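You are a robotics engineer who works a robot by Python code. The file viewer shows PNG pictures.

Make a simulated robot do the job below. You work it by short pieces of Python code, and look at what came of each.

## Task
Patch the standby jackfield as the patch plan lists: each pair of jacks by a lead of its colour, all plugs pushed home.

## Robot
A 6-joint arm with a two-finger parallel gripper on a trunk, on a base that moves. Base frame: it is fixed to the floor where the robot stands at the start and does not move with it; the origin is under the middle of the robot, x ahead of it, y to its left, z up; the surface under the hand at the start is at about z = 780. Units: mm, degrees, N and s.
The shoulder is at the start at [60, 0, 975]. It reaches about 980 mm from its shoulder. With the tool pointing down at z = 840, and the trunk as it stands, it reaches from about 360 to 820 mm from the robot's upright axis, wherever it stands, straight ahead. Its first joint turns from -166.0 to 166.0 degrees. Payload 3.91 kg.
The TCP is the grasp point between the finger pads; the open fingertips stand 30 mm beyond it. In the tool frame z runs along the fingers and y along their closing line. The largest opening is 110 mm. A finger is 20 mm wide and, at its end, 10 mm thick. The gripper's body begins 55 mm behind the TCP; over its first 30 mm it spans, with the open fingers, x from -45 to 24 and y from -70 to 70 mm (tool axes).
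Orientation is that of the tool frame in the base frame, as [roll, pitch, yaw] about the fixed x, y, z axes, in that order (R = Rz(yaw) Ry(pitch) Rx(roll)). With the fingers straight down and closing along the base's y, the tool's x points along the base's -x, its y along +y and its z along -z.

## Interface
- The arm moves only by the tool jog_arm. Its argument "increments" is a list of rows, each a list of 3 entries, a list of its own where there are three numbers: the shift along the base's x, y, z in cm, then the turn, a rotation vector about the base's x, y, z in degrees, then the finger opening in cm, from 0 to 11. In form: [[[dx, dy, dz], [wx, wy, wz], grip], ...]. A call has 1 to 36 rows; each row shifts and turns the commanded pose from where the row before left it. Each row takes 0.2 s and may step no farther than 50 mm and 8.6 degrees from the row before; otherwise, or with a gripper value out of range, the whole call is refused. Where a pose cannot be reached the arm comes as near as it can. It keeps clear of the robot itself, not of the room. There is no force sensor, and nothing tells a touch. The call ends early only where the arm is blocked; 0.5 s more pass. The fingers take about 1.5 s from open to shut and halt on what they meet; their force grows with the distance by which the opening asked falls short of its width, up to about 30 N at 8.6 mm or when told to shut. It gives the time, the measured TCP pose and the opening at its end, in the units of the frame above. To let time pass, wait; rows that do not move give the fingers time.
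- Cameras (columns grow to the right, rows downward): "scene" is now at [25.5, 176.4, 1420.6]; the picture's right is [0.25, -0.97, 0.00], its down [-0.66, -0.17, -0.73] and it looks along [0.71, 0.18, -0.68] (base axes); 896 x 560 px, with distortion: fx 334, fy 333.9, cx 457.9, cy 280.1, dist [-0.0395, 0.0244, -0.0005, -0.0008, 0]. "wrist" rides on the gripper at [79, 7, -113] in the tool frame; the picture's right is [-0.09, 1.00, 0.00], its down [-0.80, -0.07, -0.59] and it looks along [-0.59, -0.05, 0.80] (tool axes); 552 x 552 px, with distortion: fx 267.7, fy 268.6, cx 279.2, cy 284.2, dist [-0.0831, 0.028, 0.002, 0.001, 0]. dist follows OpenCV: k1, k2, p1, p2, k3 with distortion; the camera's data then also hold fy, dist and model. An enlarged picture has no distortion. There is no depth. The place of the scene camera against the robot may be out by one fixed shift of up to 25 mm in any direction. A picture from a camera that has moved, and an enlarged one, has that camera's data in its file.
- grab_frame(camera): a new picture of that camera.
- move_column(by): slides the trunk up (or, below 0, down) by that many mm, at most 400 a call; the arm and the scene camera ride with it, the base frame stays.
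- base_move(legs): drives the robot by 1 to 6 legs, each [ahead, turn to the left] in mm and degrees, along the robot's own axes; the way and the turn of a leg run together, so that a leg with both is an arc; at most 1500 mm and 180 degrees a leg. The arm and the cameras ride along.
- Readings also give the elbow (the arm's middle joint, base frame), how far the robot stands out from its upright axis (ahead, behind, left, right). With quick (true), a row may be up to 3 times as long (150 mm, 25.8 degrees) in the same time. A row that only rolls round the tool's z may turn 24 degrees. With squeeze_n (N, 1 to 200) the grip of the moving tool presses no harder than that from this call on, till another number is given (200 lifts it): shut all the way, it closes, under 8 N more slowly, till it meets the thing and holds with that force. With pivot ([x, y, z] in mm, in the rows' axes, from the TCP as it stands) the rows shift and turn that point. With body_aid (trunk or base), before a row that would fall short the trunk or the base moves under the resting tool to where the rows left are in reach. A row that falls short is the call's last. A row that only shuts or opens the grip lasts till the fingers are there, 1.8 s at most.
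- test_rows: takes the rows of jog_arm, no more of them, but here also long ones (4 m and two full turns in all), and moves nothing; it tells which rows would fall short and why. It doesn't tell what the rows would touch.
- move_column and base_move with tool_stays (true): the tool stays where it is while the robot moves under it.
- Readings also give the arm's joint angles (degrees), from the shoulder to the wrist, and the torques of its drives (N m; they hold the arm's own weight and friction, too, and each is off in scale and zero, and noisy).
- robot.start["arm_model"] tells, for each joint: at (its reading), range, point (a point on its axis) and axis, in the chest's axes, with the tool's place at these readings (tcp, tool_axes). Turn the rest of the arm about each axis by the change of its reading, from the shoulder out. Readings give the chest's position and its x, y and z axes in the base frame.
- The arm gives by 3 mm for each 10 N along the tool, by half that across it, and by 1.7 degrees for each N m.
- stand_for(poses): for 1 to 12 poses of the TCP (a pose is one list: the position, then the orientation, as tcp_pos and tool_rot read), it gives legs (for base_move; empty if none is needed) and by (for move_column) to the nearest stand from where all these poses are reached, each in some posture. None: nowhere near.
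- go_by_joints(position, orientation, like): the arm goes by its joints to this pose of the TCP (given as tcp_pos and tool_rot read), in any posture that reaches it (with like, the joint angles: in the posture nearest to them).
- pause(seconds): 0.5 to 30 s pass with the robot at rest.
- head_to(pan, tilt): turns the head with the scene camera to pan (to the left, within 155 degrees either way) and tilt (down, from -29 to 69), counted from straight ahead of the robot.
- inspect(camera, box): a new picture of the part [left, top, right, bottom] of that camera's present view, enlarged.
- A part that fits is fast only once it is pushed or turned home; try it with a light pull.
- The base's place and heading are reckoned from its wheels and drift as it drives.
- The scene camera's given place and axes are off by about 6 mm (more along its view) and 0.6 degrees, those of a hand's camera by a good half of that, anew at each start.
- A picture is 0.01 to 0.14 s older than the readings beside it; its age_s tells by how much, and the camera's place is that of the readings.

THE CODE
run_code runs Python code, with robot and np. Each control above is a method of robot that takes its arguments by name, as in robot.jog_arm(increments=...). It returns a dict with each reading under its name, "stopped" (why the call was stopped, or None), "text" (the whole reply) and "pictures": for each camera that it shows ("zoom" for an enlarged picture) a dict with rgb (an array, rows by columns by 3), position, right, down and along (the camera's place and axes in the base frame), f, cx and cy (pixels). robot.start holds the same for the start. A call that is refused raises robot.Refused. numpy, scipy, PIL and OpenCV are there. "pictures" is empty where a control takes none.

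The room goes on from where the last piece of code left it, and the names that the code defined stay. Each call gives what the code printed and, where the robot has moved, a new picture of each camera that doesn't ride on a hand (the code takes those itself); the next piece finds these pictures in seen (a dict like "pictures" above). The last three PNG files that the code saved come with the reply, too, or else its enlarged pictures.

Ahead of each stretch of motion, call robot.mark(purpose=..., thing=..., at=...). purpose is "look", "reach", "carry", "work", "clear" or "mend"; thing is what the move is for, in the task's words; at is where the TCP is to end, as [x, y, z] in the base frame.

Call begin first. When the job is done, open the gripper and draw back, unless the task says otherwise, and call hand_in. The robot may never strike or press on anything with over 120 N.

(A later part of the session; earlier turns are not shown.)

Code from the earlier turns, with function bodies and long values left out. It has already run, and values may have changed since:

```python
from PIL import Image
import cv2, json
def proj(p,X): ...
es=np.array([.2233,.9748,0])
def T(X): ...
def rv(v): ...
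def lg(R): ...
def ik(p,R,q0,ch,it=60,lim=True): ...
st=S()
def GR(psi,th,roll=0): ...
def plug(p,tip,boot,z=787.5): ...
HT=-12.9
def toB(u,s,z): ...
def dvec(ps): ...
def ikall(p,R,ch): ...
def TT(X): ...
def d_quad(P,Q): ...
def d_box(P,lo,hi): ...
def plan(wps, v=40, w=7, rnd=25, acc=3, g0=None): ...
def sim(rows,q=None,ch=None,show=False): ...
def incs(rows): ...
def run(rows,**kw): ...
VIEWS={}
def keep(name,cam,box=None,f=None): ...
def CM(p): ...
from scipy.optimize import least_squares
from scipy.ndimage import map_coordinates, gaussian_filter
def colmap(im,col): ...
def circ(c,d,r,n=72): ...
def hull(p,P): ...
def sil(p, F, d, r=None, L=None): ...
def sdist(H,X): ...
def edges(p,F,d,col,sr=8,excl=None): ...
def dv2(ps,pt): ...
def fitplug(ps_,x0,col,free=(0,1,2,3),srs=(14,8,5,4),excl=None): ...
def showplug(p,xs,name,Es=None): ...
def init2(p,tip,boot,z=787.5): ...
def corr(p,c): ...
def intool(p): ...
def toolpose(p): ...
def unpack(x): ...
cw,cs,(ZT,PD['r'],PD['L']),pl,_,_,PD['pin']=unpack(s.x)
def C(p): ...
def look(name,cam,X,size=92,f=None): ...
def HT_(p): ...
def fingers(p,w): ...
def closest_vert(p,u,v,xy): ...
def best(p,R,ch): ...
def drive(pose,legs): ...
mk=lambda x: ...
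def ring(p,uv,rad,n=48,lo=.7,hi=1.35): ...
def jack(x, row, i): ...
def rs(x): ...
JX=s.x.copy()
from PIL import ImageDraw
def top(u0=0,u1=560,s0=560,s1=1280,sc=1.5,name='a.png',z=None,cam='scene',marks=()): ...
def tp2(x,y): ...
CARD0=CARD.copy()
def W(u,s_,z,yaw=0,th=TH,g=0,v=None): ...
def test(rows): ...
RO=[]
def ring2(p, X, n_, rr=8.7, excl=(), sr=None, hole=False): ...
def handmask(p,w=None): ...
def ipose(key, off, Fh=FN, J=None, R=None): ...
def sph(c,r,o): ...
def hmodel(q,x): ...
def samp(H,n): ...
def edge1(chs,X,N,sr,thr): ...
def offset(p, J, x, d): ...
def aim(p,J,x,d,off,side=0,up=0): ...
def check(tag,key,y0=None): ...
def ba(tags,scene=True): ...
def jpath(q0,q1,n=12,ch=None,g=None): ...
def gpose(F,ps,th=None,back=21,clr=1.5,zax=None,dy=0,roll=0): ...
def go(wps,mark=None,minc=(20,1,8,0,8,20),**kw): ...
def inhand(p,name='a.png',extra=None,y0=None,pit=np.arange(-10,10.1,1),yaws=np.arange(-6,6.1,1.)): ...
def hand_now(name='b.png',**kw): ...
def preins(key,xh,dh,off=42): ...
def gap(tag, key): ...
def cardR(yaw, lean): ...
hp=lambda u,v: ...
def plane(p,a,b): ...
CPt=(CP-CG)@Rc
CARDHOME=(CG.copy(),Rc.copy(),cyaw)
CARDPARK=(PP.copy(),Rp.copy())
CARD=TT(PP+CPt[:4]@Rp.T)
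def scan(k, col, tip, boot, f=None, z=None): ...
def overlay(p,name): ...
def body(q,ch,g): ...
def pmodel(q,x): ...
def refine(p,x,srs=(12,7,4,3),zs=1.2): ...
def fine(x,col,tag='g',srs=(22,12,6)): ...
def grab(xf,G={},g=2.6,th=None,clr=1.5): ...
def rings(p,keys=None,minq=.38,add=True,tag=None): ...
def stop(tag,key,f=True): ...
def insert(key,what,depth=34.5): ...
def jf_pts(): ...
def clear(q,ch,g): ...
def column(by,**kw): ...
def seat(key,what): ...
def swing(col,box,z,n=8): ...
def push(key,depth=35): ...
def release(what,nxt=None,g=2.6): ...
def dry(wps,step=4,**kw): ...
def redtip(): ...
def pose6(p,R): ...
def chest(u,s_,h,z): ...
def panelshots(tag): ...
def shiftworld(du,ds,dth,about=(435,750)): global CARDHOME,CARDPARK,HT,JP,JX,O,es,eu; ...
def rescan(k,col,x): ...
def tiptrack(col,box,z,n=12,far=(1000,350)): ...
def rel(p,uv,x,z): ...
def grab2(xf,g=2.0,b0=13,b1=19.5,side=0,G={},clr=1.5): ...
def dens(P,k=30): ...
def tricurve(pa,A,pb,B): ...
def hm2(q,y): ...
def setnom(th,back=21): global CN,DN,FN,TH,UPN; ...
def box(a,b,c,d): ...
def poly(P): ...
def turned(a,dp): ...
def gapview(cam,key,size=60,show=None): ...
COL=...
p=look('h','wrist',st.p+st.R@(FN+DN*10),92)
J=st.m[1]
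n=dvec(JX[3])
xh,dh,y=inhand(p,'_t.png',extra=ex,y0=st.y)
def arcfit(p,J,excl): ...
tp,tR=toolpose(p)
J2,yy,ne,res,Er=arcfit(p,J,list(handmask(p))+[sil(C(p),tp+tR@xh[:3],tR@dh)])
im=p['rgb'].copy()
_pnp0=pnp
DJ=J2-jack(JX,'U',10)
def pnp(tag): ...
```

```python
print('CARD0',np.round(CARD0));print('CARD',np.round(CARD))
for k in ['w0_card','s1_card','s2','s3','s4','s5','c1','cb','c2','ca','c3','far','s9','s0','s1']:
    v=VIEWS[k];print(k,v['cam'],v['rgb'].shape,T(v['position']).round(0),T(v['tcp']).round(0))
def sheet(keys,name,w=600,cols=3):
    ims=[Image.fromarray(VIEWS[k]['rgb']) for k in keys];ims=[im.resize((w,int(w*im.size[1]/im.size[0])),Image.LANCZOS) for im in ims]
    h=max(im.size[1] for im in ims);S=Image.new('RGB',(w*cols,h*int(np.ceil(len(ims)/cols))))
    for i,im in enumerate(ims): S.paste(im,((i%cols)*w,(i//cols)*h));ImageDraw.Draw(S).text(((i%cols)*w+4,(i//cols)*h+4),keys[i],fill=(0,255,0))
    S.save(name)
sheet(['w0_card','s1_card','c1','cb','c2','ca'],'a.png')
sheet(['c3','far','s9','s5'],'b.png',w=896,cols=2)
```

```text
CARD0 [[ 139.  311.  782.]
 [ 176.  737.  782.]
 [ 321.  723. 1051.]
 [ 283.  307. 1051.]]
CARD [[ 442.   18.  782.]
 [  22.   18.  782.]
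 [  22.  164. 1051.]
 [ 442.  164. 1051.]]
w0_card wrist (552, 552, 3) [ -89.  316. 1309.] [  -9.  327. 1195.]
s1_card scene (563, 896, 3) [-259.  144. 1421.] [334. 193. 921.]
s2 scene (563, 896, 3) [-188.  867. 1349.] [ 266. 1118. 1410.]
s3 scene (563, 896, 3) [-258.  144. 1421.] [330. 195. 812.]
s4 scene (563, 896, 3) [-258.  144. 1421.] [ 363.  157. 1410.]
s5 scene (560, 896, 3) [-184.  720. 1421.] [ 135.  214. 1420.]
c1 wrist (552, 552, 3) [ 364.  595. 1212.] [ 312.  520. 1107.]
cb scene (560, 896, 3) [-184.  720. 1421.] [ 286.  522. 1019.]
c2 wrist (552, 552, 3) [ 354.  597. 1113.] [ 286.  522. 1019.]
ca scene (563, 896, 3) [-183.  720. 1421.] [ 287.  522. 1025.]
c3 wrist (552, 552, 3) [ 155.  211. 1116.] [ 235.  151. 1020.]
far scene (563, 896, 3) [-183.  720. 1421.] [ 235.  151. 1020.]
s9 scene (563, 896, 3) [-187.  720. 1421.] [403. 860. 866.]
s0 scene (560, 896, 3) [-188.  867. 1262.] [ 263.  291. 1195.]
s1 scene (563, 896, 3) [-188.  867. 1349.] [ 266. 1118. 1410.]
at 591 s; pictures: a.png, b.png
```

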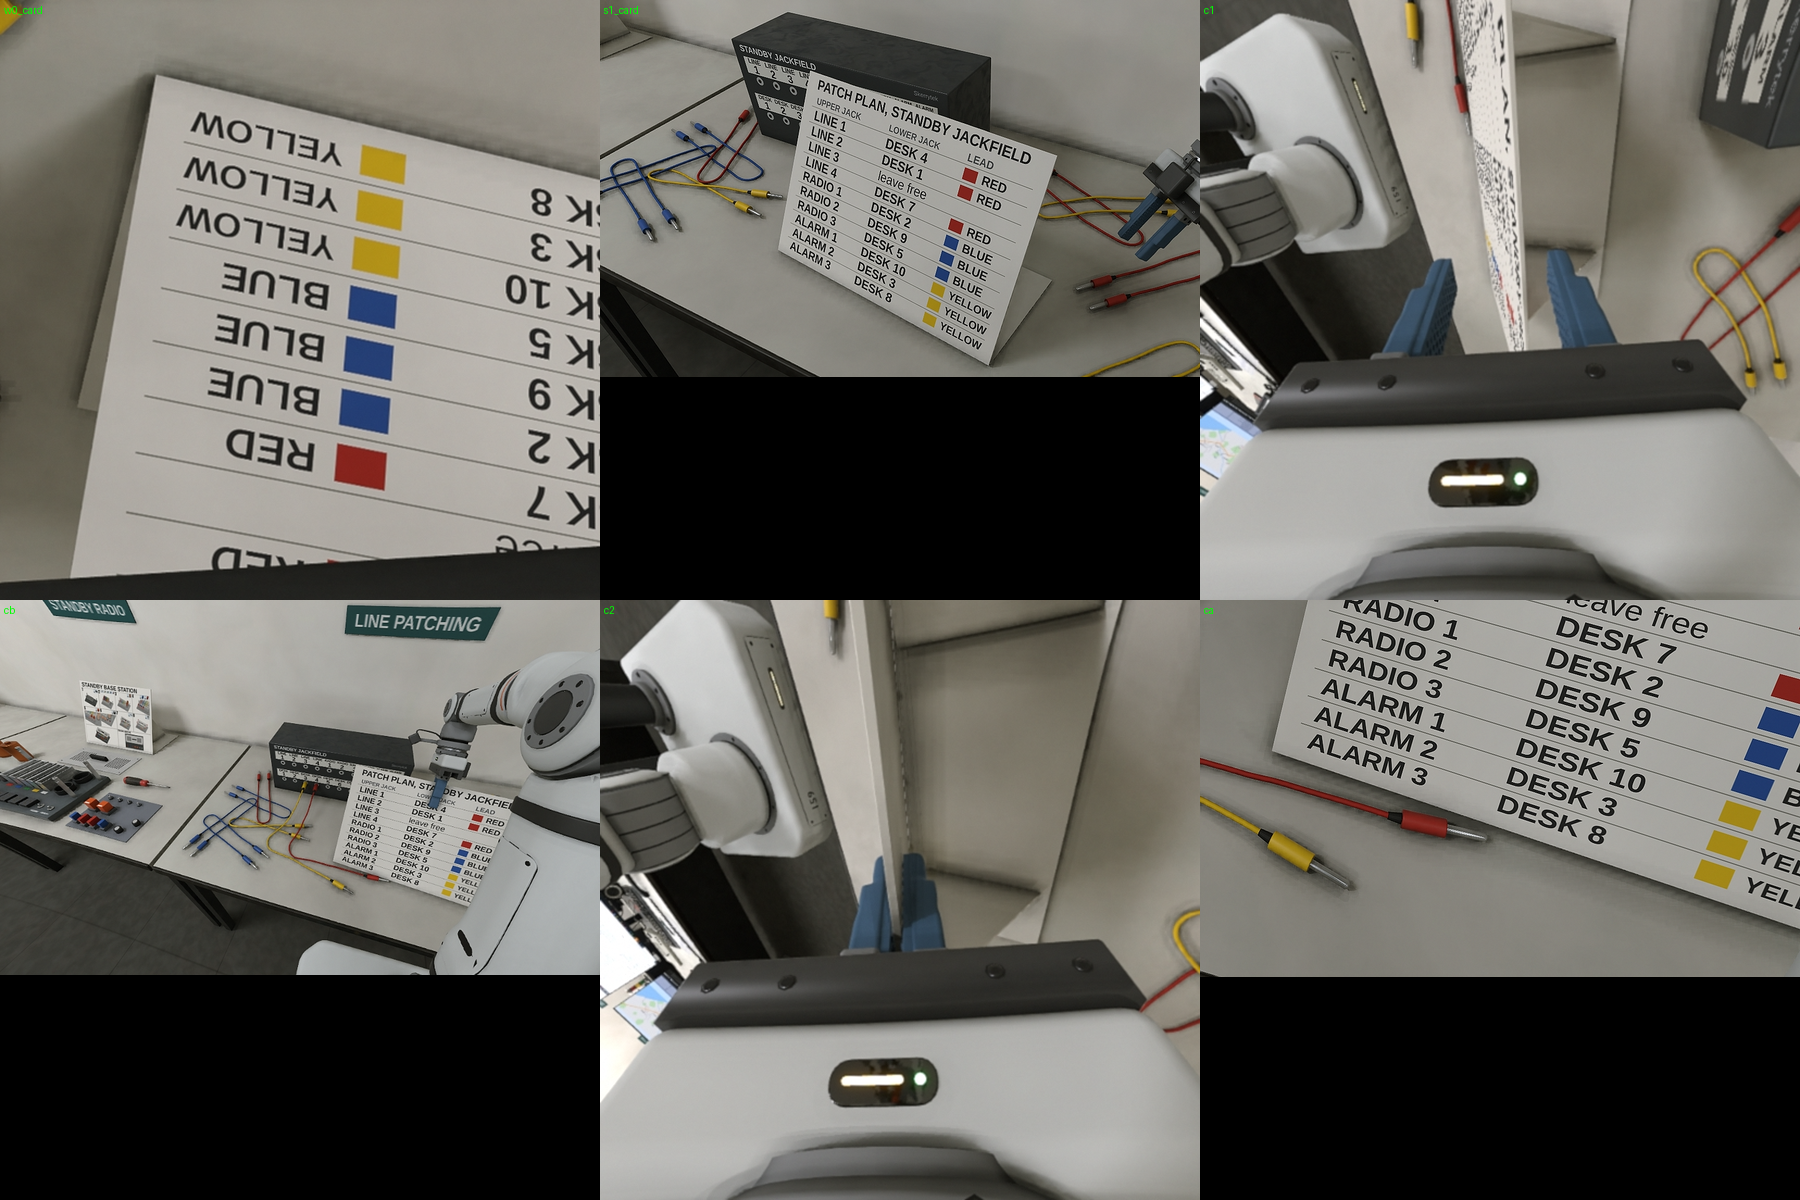

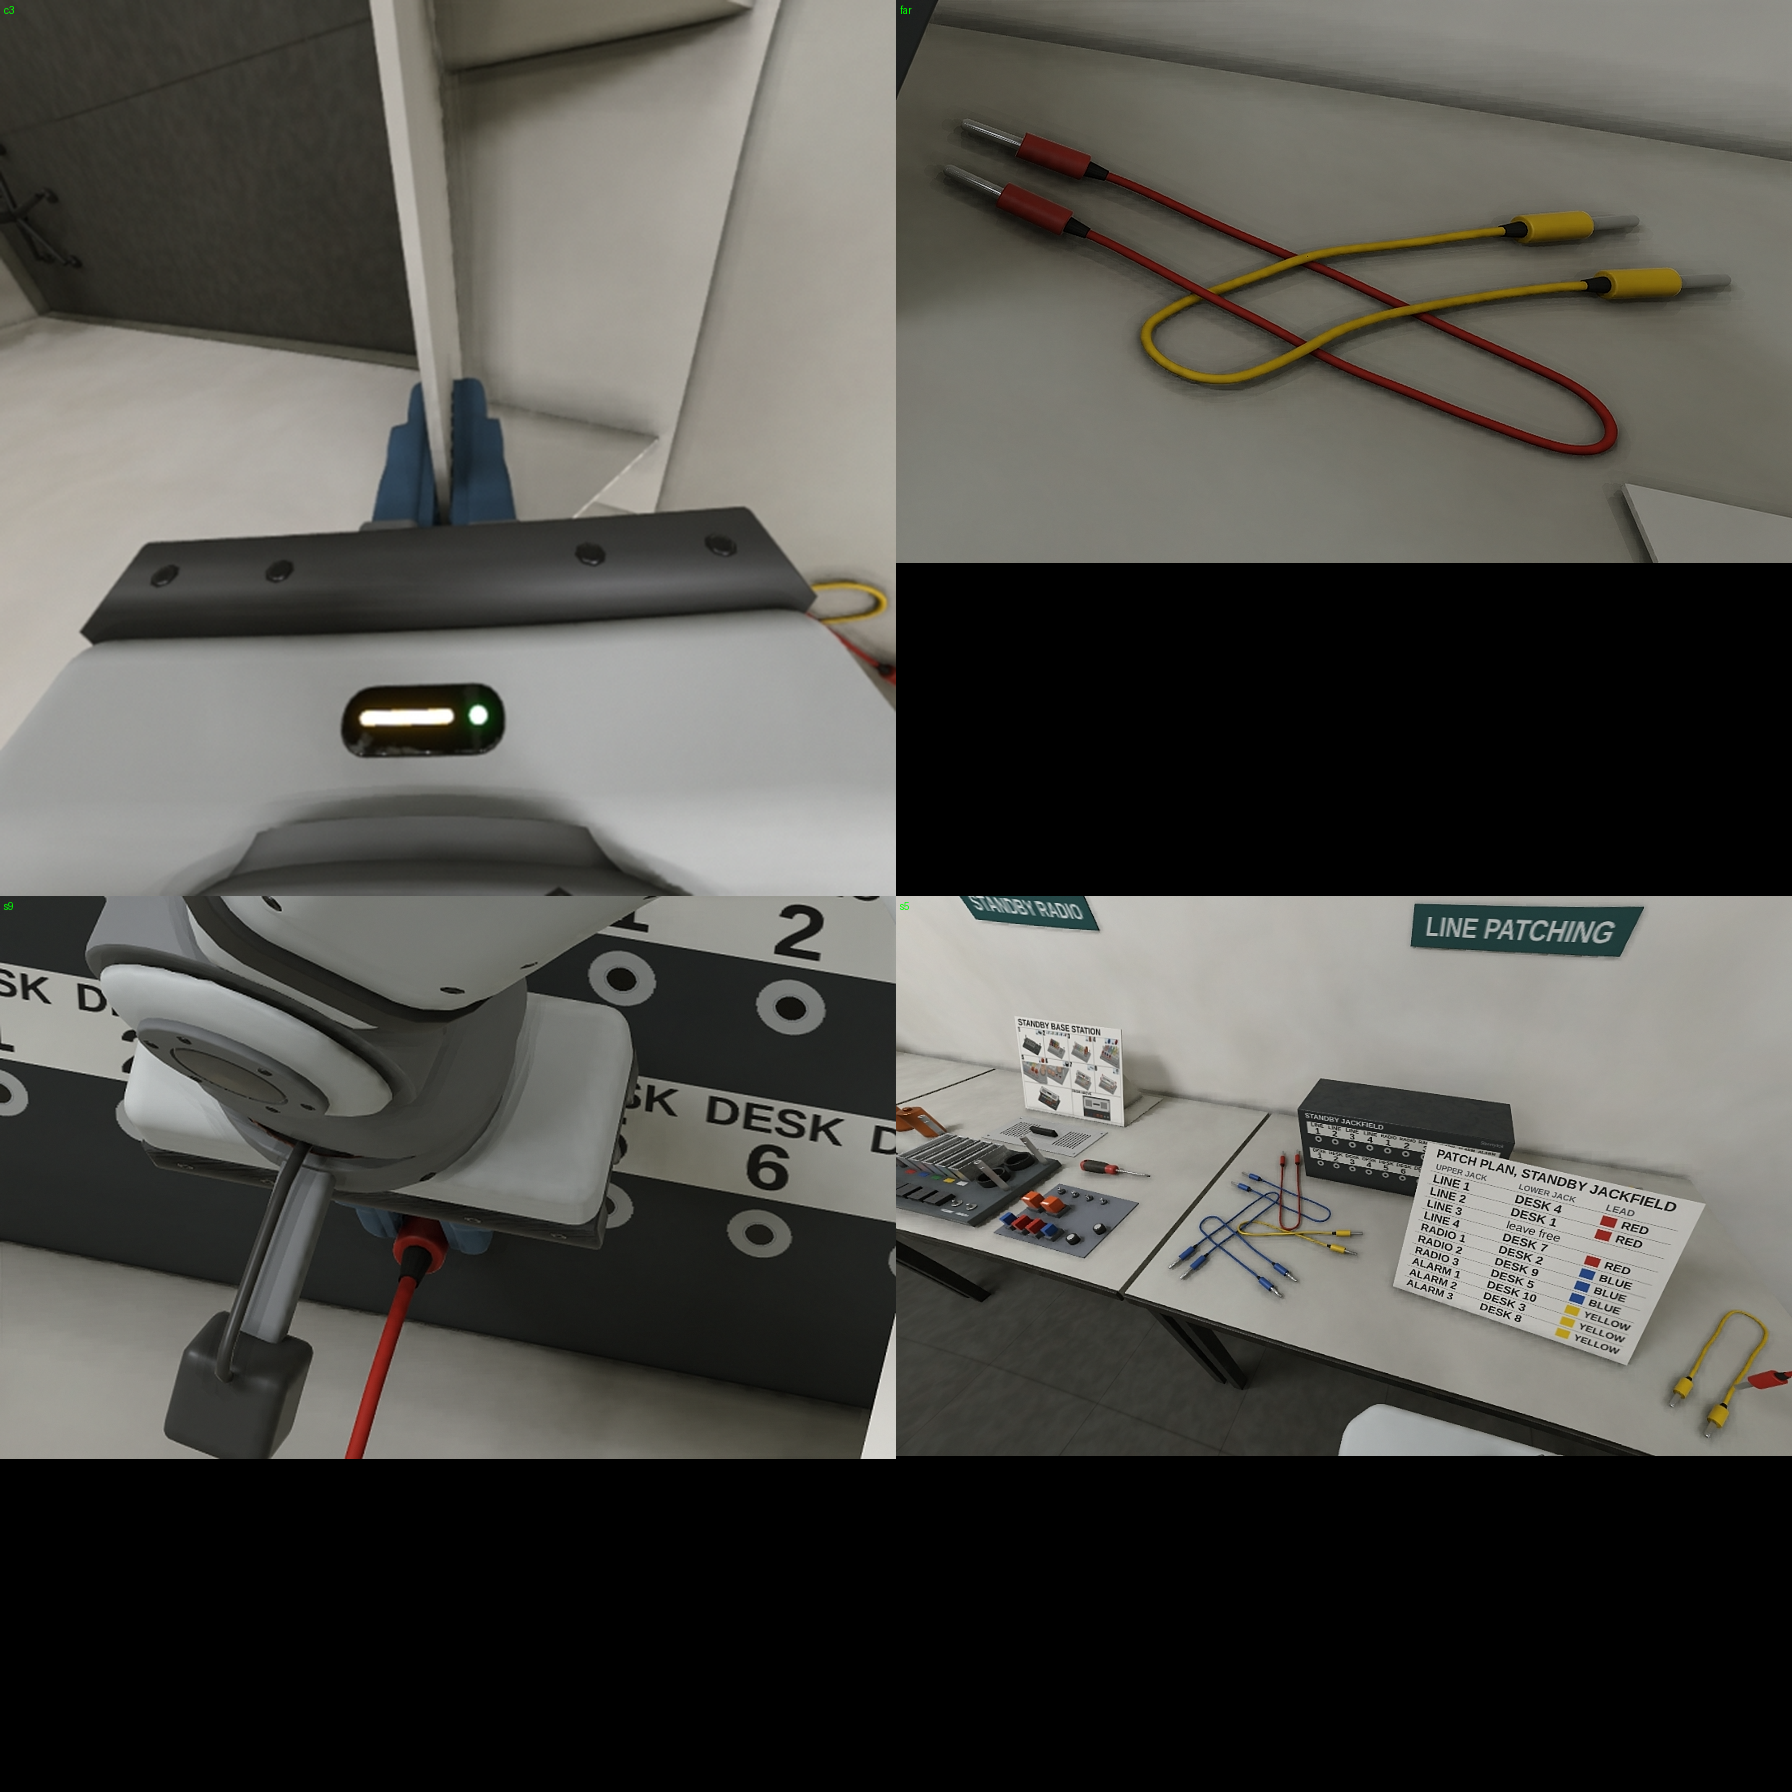

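```python
def backp(p,uv,z):
    q=C(p);g=np.array(q['position'])+q['along']*300
    s=least_squares(lambda v:proj(q,np.r_[v,z])[0]-uv,(q['position']+q['along']*(z-q['position'][2])/q['along'][2])[:2]);return np.r_[s.x,z]
for k in('c1','c2','c3'):
    Image.fromarray(VIEWS[k]['rgb']).resize((1104,1104),Image.LANCZOS).save({'c1':'a.png','c2':'b.png','c3':'c.png'}[k])
    print(k,T(VIEWS[k]['tcp']),T(toolpose(VIEWS[k])[0]))
```

```text
c1 [ 311.79  520.08 1107.3 ] [ 311.43  520.58 1107.87]
c2 [ 286.03  522.06 1018.7 ] [ 285.16  523.04 1017.78]
c3 [ 234.72  151.05 1020.2 ] [ 234.53  150.25 1020.5 ]
at 591 s; pictures: a.png, b.png, c.png
```

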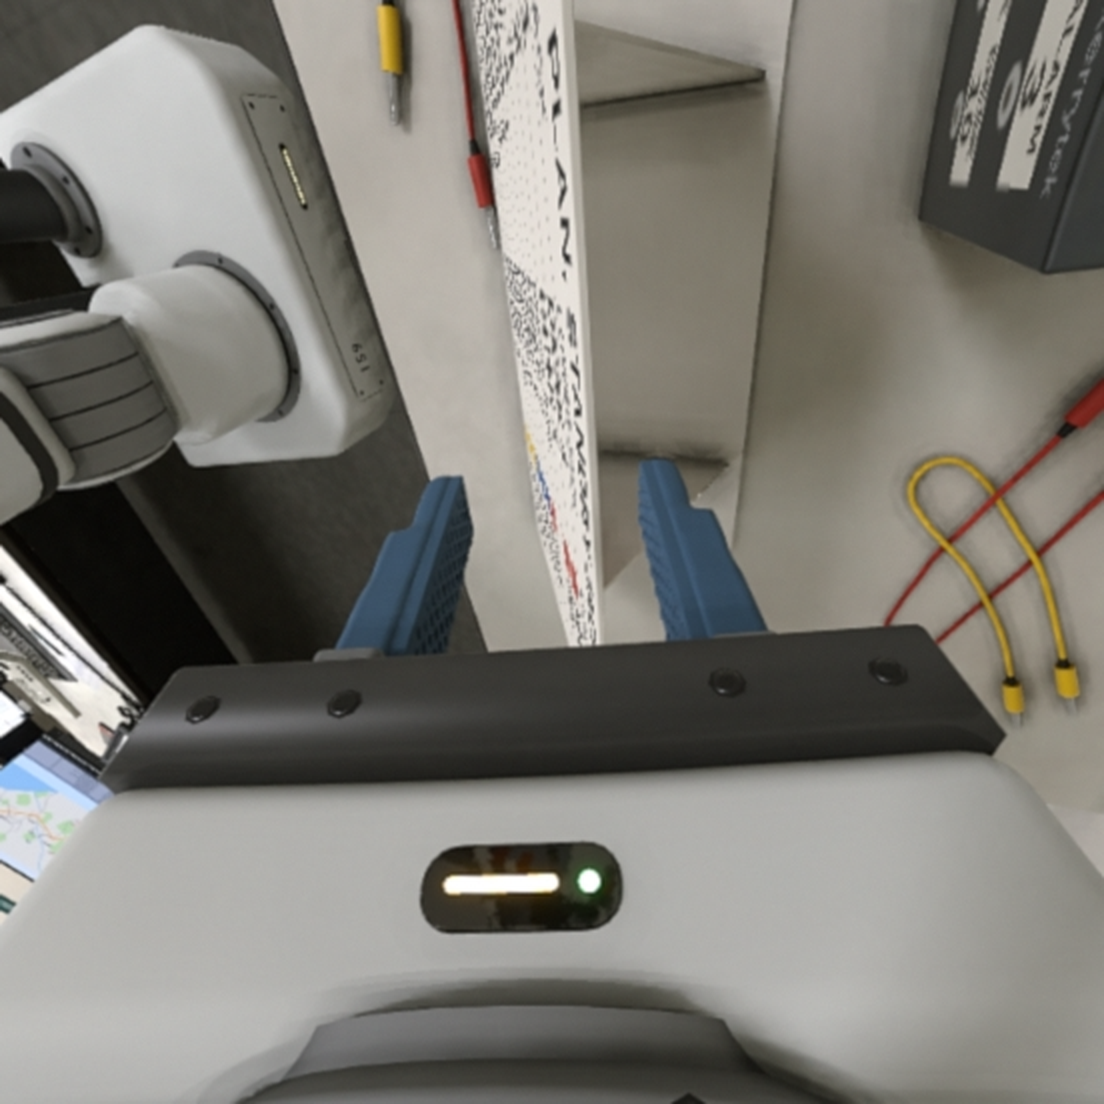

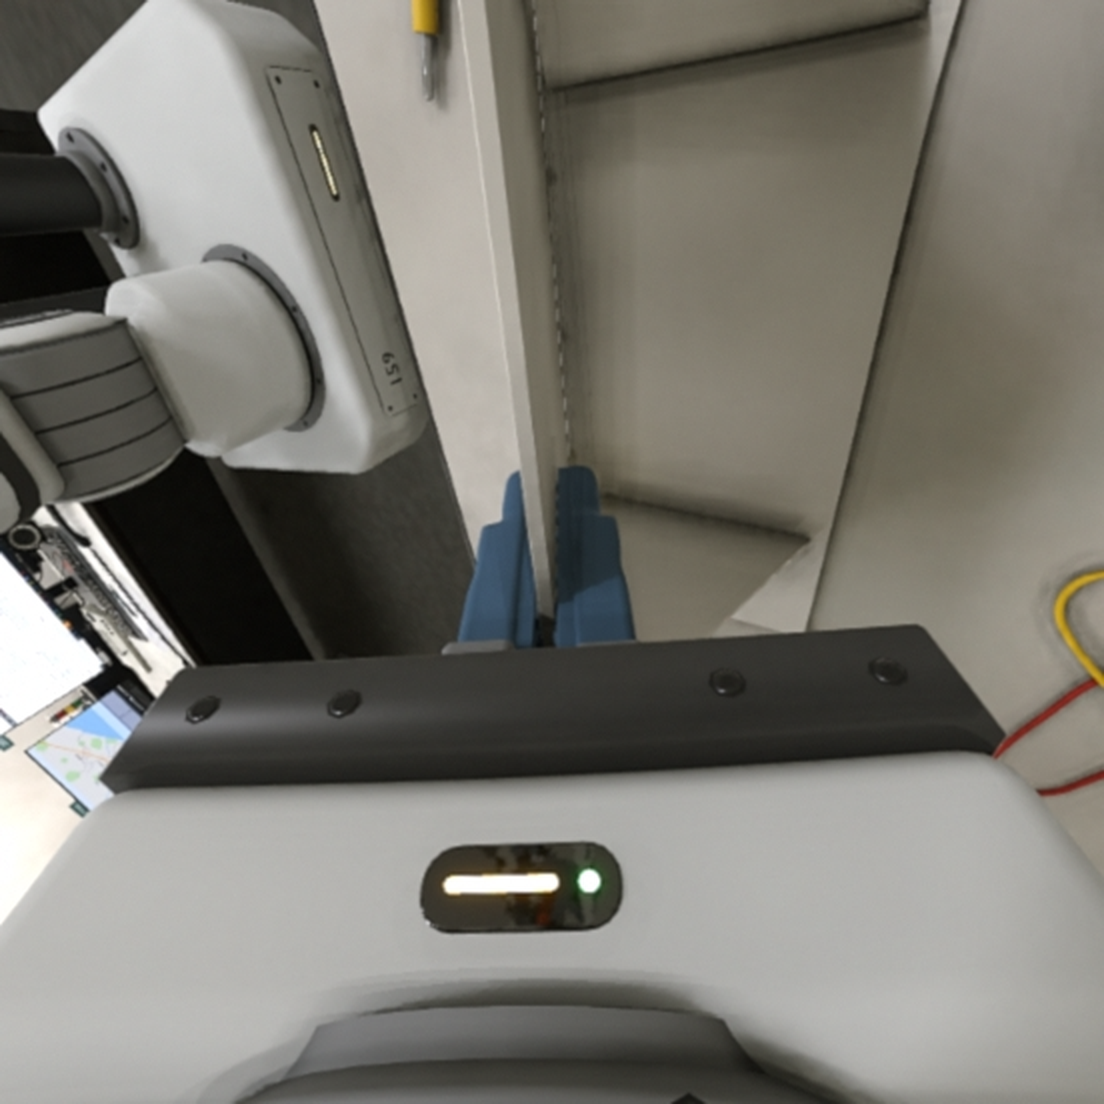

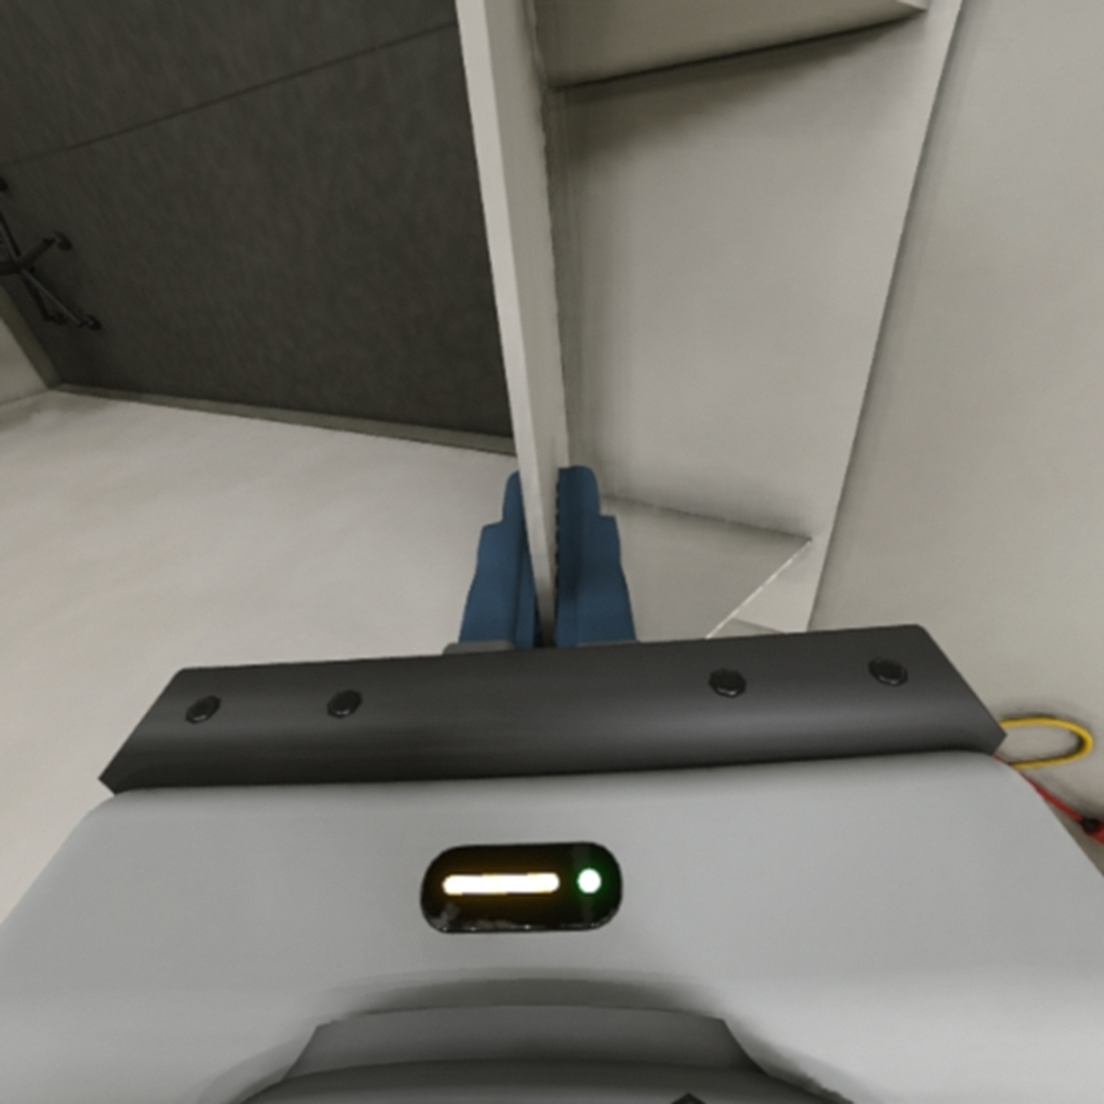

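```python
for k,pts in (('c1',dict(Ltip=(765,77),Lin=(582,107),Rtip=(727,462),Rin=(600,452),back0=(793,5),back1=(735,545),Lhyp=(577,20),jf=(920,215))),('c2',dict(Ltip=(927,12),Lin=(548,90),Rtip=(808,540),Rin=(605,497),back0=(962,3),back1=(810,625),rightedge=(735,620))),('c3',dict(Ltip=(925,8),Lin=(548,88),Rtip=(810,540),Rin=(605,497),back0=(962,3),back1=(810,625),rightedge=(735,620)))):
    print(k,{a:T(backp(VIEWS[k],np.array(b)/2-.25,ZT+3))[:2].round(0).tolist() for a,b in pts.items()})
top(100,460,480,1000,sc=2.2,name='a.png')
keep('w','wrist',None,'b.png')
look('z','scene',toB(270,690,ZT+20),110,'c.png')
```

```text
c1 {'Ltip': [345.0, 642.0], 'Lin': [233.0, 651.0], 'Rtip': [321.0, 395.0], 'Rin': [211.0, 406.0], 'back0': [358.0, 669.0], 'back1': [327.0, 313.0], 'Lhyp': [236.0, 693.0], 'jf': [436.0, 559.0]}
c2 {'Ltip': [346.0, 643.0], 'Lin': [172.0, 658.0], 'Rtip': [321.0, 393.0], 'Rin': [174.0, 408.0], 'back0': [356.0, 642.0], 'back1': [329.0, 322.0], 'rightedge': [275.0, 312.0]}
c3 {'Ltip': [108.0, 202.0], 'Lin': [109.0, 28.0], 'Rtip': [363.0, 202.0], 'Rin': [360.0, 51.0], 'back0': [109.0, 214.0], 'back1': [434.0, 215.0], 'rightedge': [448.0, 161.0]}
at 591 s; pictures: a.png, b.png, c.png
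```

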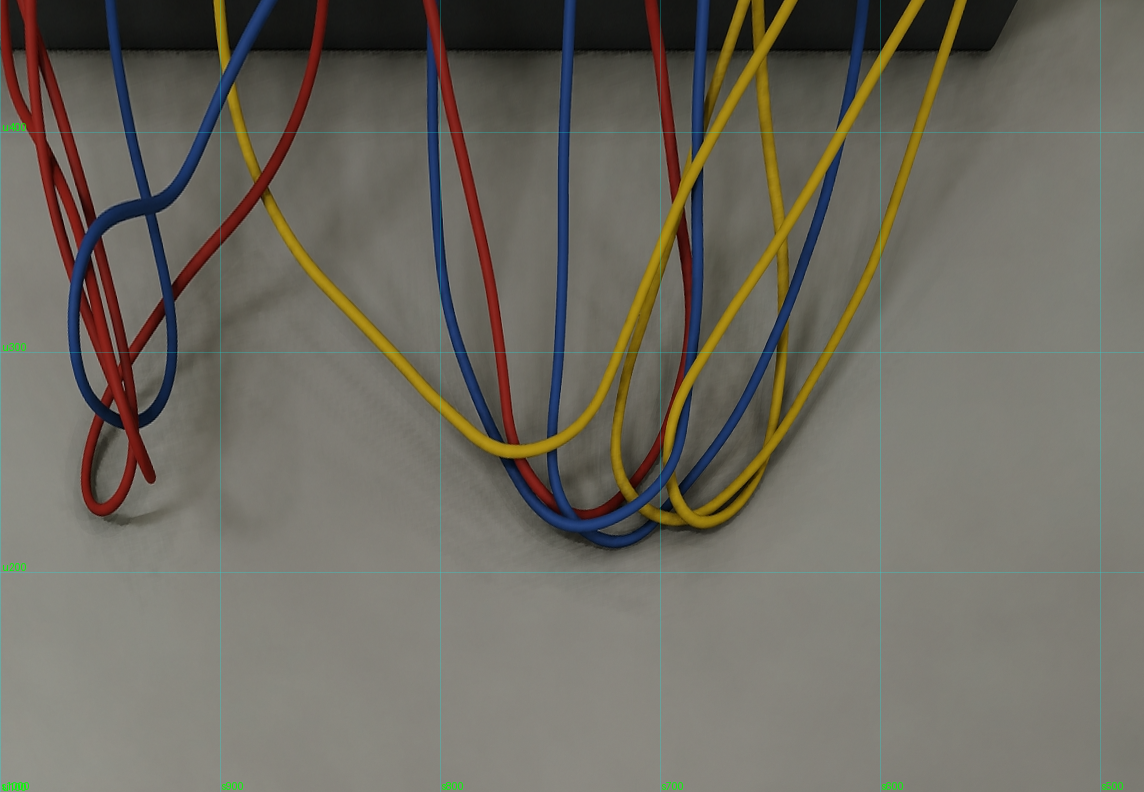

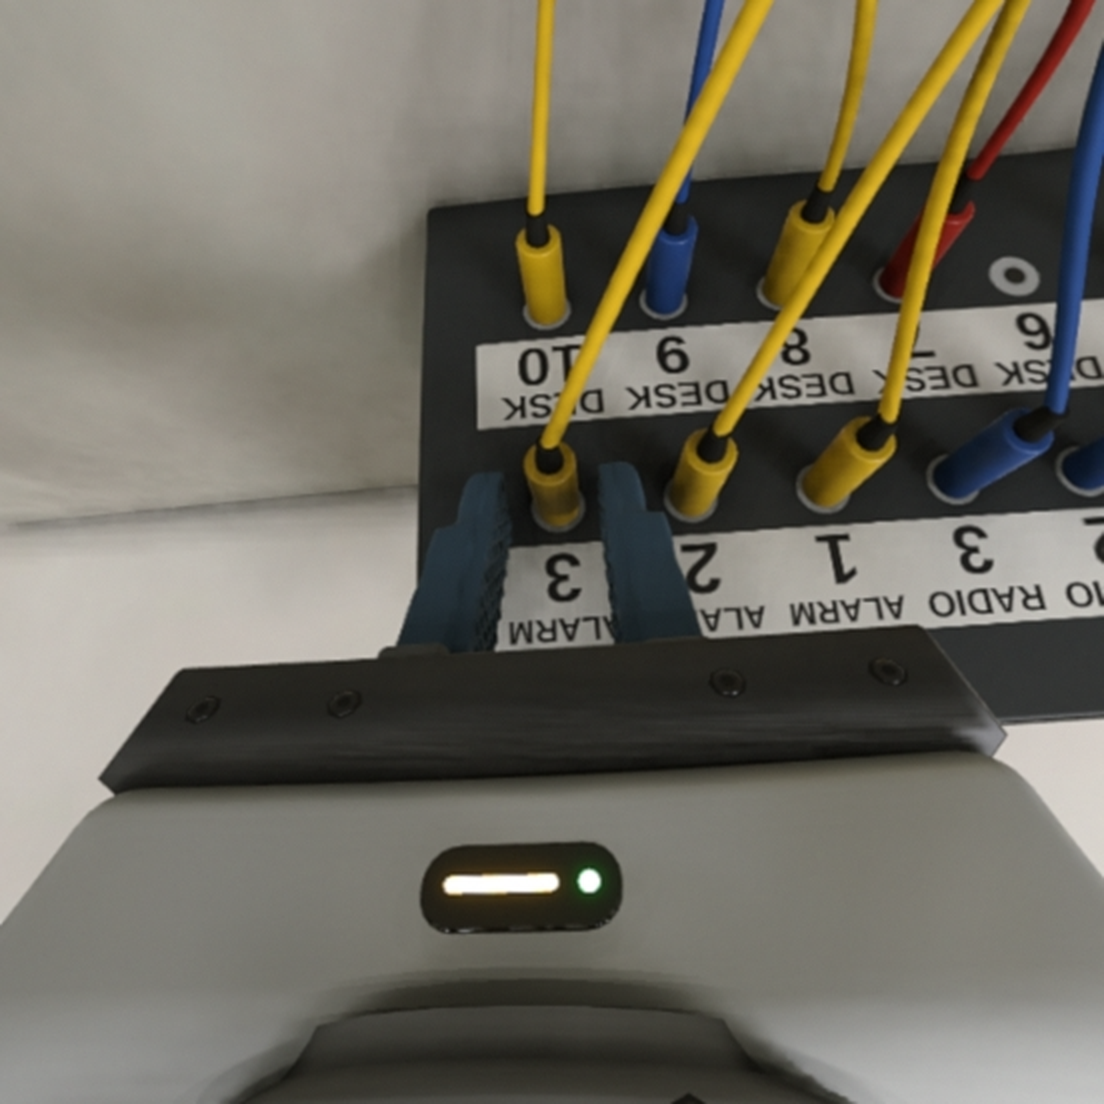

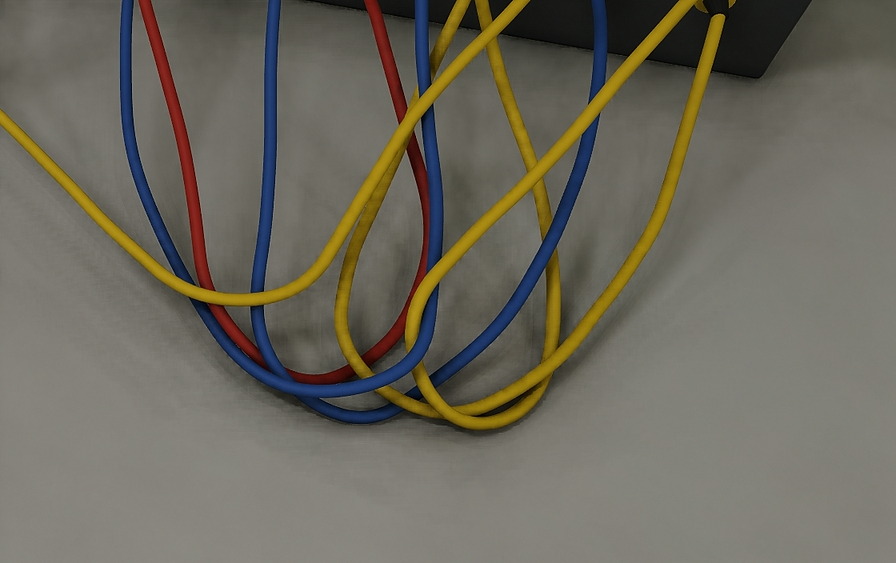

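```python
PP,Rp=CARDPARK;CG,Rc,cyaw=CARDHOME
CT=CG-es*35
def cpath(P0,R0,lift=10):
    z=P0[2]
    return [(P0+[0,0,lift],R0,0,10),(toB(238,170,z+lift),cardR(80,28.4),0),(toB(262,262,z+lift),cardR(35,28.4),0),(toB(281,345,z+lift*.7),cardR(0,28.4),0),(toB(286,385,z+2),cardR(-5,28.4),0,18)]
for dz in(0,40,80,120,160):
    ch=(st.ch[0]+[0,0,dz],)+tuple(st.ch[1:]);q=st.q.copy();out=[]
    seq=[(toB(350,520,1050+dz*.5),GR(HT-10,30)),(toB(260,300,1110),cardR(90,15)),(PP-Rp[:,2]*95,Rp),(PP,Rp)]+[(w[0],w[1]) for w in cpath(PP,Rp)]+[(CT,Rc),(CT-Rc[:,2]*95,Rc)]
    p0,R0=st.cp+[0,0,dz],st.cR
    print('dz',dz)
    for p,R in seq:
        for t in np.linspace(0,1,8)[1:]: q,e=ik(p0+(p-p0)*t,rv(lg(R@R0.T)*t)@R0,q,ch)
        p0,R0=p,R;print('  ',T(p).round(0),q.round(0),round(e,1))
for w in cpath(PP,Rp)+[(CT,Rc)]: print(np.array([T(w[0]+w[1]@c) for c in CPt])[[0,1,5,4],:2].round(0).tolist())
print([ (j['range']) for j in robot.start['arm_model']['joints']] if isinstance(robot.start['arm_model'],dict) and 'joints' in robot.start['arm_model'] else robot.start['arm_model'])
```

```text
dz 0
   [ 350.  520. 1050.] [ 23.   2.  91.   7.  57. -13.] 0.0
   [ 260.  300. 1110.] [ 42.  22.  53. -12.  96. -42.] 0.0
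   [ 232.  191. 1101.] [ 49.  25.  53. -19.  82. -47.] 0.0
   [ 232.  146. 1017.] [ 52.  27.  62. -19.  70. -46.] 0.0
   [ 232.  146. 1027.] [ 52.  28.  60. -19.  71. -47.] 0.0
   [ 238.  170. 1027.] [ 49.  27.  60. -23.  76. -34.] 0.0
   [ 262.  262. 1027.] [ 39.  33.  50. -28. 104.  13.] 0.0
   [ 281.  345. 1024.] [ 35.  37.  44. -18. 115.  50.] 42.6
   [ 286.  385. 1019.] [ 33.  34.  51. -14. 115.  60.] 36.2
   [ 286.  482. 1017.] [ 24.  25.  65.  -9. 115.  71.] 11.0
   [ 331.  478. 1101.] [ 22.  41.  21. -14. 115.  65.] 227.5
dz 40
   [ 350.  520. 1070.] [ 23.   2.  95.   7.  54. -14.] 0.0
   [ 260.  300. 1110.] [ 42.  19.  63. -11.  88. -40.] 0.0
   [ 232.  191. 1101.] [ 49.  23.  62. -20.  75. -45.] 0.0
   [ 232.  146. 1017.] [ 52.  27.  68. -20.  64. -44.] 0.0
   [ 232.  146. 1027.] [ 52.  27.  67. -20.  65. -45.] 0.0
   [ 238.  170. 1027.] [ 49.  27.  67. -24.  70. -31.] 0.0
   [ 262.  262. 1027.] [ 39.  32.  58. -27.  98.  16.] 0.0
   [ 281.  345. 1024.] [ 35.  35.  54. -17. 114.  53.] 0.0
   [ 286.  385. 1019.] [ 33.  32.  59. -13. 114.  62.] 0.0
   [ 286.  482. 1017.] [ 24.  25.  72.  -9. 110.  72.] 0.0
   [ 331.  478. 1101.] [ 23.  38.  34. -11. 115.  69.] 123.7
dz 80
   [ 350.  520. 1090.] [ 23.   2.  97.   7.  51. -14.] 0.0
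   [ 260.  300. 1110.] [ 42.  18.  71. -12.  81. -39.] 0.0
   [ 232.  191. 1101.] [ 49.  22.  70. -21.  68. -42.] 0.0
   [ 232.  146. 1017.] [ 52.  27.  74. -21.  58. -42.] 0.0
   [ 232.  146. 1027.] [ 52.  27.  73. -21.  59. -42.] 0.0
   [ 238.  170. 1027.] [ 49.  27.  73. -25.  64. -29.] 0.0
   [ 262.  262. 1027.] [ 39.  32.  65. -27.  92.  19.] 0.0
   [ 281.  345. 1024.] [ 35.  35.  61. -16. 108.  55.] 0.0
   [ 286.  385. 1019.] [ 33.  32.  66. -12. 108.  63.] 0.0
   [ 286.  482. 1017.] [ 24.  25.  77.  -8. 105.  73.] 0.0
   [ 331.  478. 1101.] [ 23.  34.  50.  -9. 115.  71.] 51.5
dz 120
   [ 350.  520. 1110.] [ 23.   3. 100.   8.  48. -15.] 0.0
   [ 260.  300. 1110.] [ 42.  18.  78. -12.  75. -38.] 0.0
   [ 232.  191. 1101.] [ 49.  21.  76. -22.  63. -40.] 0.0
   [ 232.  146. 1017.] [ 52.  28.  79. -23.  53. -39.] 0.0
   [ 232.  146. 1027.] [ 52.  28.  78. -22.  54. -40.] 0.0
   [ 238.  170. 1027.] [ 49.  28.  78. -26.  59. -26.] 0.0
   [ 262.  262. 1027.] [ 39.  32.  70. -27.  87.  21.] 0.0
   [ 281.  345. 1024.] [ 35.  35.  67. -16. 102.  57.] 0.0
   [ 286.  385. 1019.] [ 33.  33.  71. -12. 102.  65.] 0.0
   [ 286.  482. 1017.] [24. 26. 82. -8. 99. 73.] 0.0
   [ 331.  478. 1101.] [ 23.  32.  59.  -8. 115.  72.] 4.8
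dz 160
   [ 350.  520. 1130.] [ 23.   3. 103.   8.  45. -15.] 0.0
   [ 260.  300. 1110.] [ 42.  18.  83. -12.  69. -36.] 0.0
   [ 232.  191. 1101.] [ 49.  22.  82. -23.  57. -37.] 0.0
   [ 232.  146. 1017.] [ 52.  30.  83. -25.  48. -36.] 0.0
   [ 232.  146. 1027.] [ 52.  29.  82. -24.  49. -37.] 0.0
   [ 238.  170. 1027.] [ 49.  29.  82. -28.  54. -23.] 0.0
   [ 262.  262. 1027.] [ 39.  34.  75. -27.  82.  24.] 0.0
   [ 281.  345. 1024.] [ 35.  36.  71. -15.  97.  58.] 0.0
   [ 286.  385. 1019.] [ 33.  34.  75. -12.  97.  66.] 0.0
   [ 286.  482. 1017.] [24. 28. 86. -8. 94. 74.] 0.0
   [ 331.  478. 1101.] [ 23.  32.  66.  -8. 110.  73.] 0.0
[[442.0, 18.0], [22.0, 18.0], [22.0, 208.0], [442.0, 208.0]]
[[423.0, 8.0], [9.0, 80.0], [42.0, 268.0], [456.0, 195.0]]
[[278.0, 17.0], [37.0, 361.0], [192.0, 470.0], [433.0, 126.0]]
[[153.0, 135.0], [153.0, 555.0], [343.0, 555.0], [343.0, 135.0]]
[[140.0, 187.0], [177.0, 605.0], [366.0, 589.0], [330.0, 170.0]]
[[140.0, 284.0], [177.0, 703.0], [366.0, 686.0], [330.0, 268.0]]
{'at': [-49.96, -2.96, 0.0, 95.21, 0.0, 87.75, 49.95], 'range': [[-164.0, 164.0], [-84.0, 118.0], [0.0, 0.0], [2.0, 147.0], [-164.0, 164.0], [-115.0, 115.0], [-172.0, 172.0]], 'point': [[60.0, 0.0, -159.8], [60.0, 0.0, 0.2], [56.0, -4.8, 120.0], [71.0, 13.0, 401.6], [148.0, 104.7, 434.7], [309.8, 297.2, 424.9], [309.8, 297.2, 354.9]], 'axis': [[0.0, 0.0, -1.0], [-0.7656, 0.6434, 0.0], [0.0, 0.0, 0.0], [-0.7656, 0.6434, 0.0], [0.6429, 0.765, -0.0391], [-0.7656, 0.6434, -0.0001], [0.0001, 0.0001, -1.0]], 'slides': [False, False, False, False, False, False, False], 'tcp': [309.8, 297.2, 219.9], 'tool_axes': [[-1.0, 0.0, -0.0001], [0.0, 1.0, 0.0001], [0.0001, 0.0001, -1.0]]}
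at 591 s; pictures: none, as the robot has not moved
```

```python
n=dvec(JX[3])
robot.mark(purpose='clear',thing='yellow plug in ALARM 3',at=(st.cp+[0,0,200]-n*26).tolist())
r=go([(st.cp+[0,0,24]-n*10,st.cR,2.6,18),(st.cp+[0,0,40]-n*26,st.cR,2.6,18)],None)
if r:
    column(160)
    COL[('U',10)]='y'
    ims=[];res={}
    for key in sorted(COL):
        try:
            g=gapview('scene',key,30);res[key]=g[:4];ims.append(g[4])
        except Exception as e: res[key]=repr(e)
    for k,v in res.items(): print(k,COL[k],v)
    look('z','scene',jack(JX,'L',5)-n*60,190,'a.png')
```

```text
rows 4 ikerr 0.0 maxdq 1.9 min|j6| 30.1 clear [372.  11.  46. 144. 106. 281.] at [3 0 0 0 0 0] endq [ 15.   0. 107.  14.  36. -22.]
t 592.1 tcp [749.2 470.5 984.7] err [ 2.32  0.61 -0.19] [-0.02, -0.06, -0.08] w 26.5 q [ 15.6   0.4 106.6  14.3  35.6 -22. ] chz 814.9
t 594.5 None chz 975.9 tcp-cp [ 1.52  0.31 -1.99]
('L', 1) r (np.float64(0.04), array([-1.8,  1.4]), 66, 28)
('L', 2) b (np.float64(-0.04), array([-1.7,  1.5]), 74, 29)
('L', 3) y (np.float64(0.13), array([-1.7,  1.6]), 74, 28)
('L', 4) r (np.float64(0.09), array([-1.6,  1.6]), 74, 29)
('L', 5) b (np.float64(0.11), array([-1.7,  1.7]), 74, 29)
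('L', 7) r (np.float64(0.1), array([-1.6,  1.8]), 74, 29)
('L', 8) y (np.float64(0.14), array([-1.6,  2. ]), 75, 29)
('L', 9) b (np.float64(0.01), array([-1.6,  2.1]), 57, 24)
('L', 10) y (np.float64(-0.03), array([-1.4,  2.2]), 75, 29)
('U', 1) r (np.float64(0.1), array([-1.7,  1.8]), 74, 29)
('U', 2) r (np.float64(-0.04), array([-1.7,  1.9]), 73, 29)
('U', 4) r (np.float64(0.04), array([-1.5,  2. ]), 74, 29)
('U', 5) b (np.float64(-0.01), array([-1.6,  2.1]), 75, 29)
('U', 6) b (np.float64(0.17), array([-1.4,  2.2]), 75, 30)
('U', 7) b (np.float64(0.16), array([-1.4,  2.3]), 75, 29)
('U', 8) y (np.float64(0.26), array([-1.3,  2.4]), 75, 30)
('U', 9) y (np.float64(-0.09), array([-1.2,  2.4]), 75, 31)
('U', 10) y (np.float64(0.14), array([-1.1,  2.6]), 75, 31)
at 595 s; pictures: scene, a.png
```

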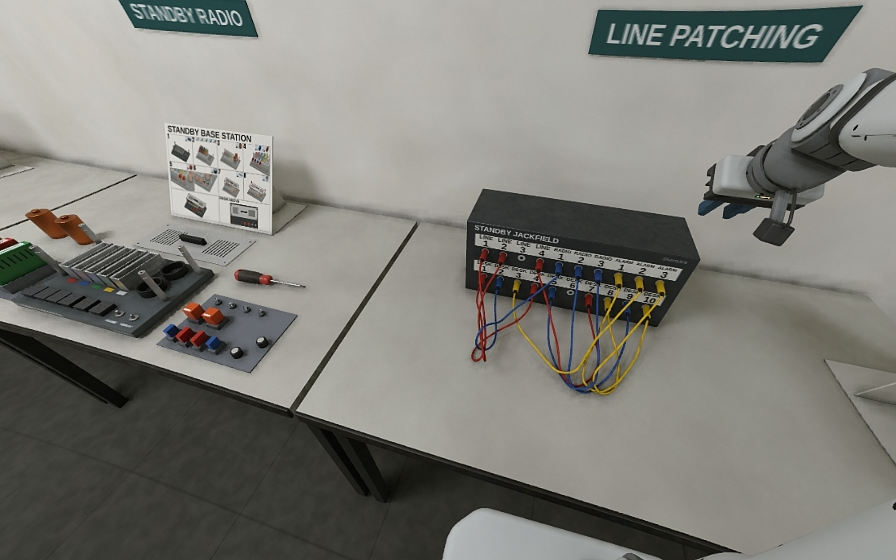

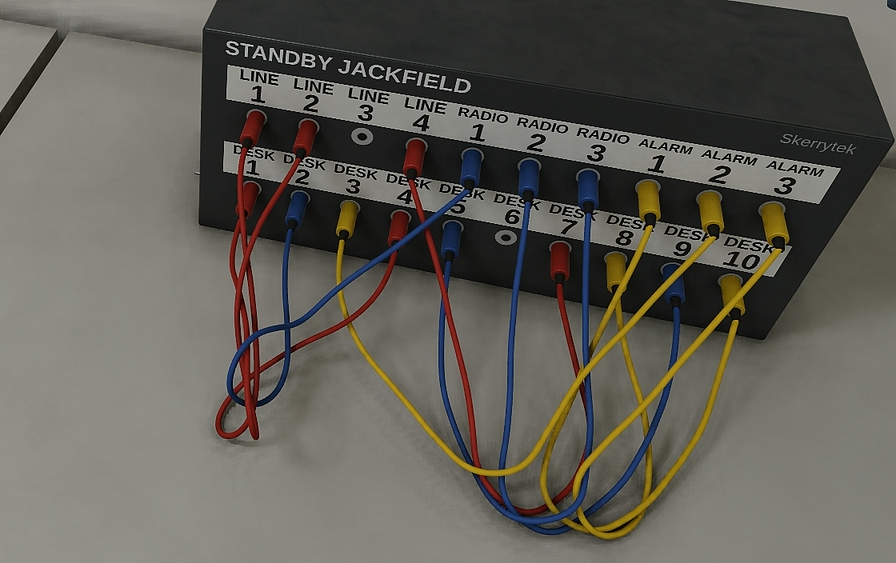

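```python
p1=look('z1','scene',toB(300,965,ZT+50),90);p2=look('z2','scene',toB(270,710,ZT+30),80)
Image.fromarray(p1['rgb']).resize((1792,1126),Image.LANCZOS).crop((400,0,1400,1126)).save('a.png')
Image.fromarray(p2['rgb']).resize((1792,1126),Image.LANCZOS).crop((300,0,1500,1126)).save('b.png')
top(0,520,0,400,sc=1.8,name='c.png',marks=[(442,208),(22,208),(363,197),(108,197)])
```

```text
at 595 s; pictures: a.png, b.png, c.png
```

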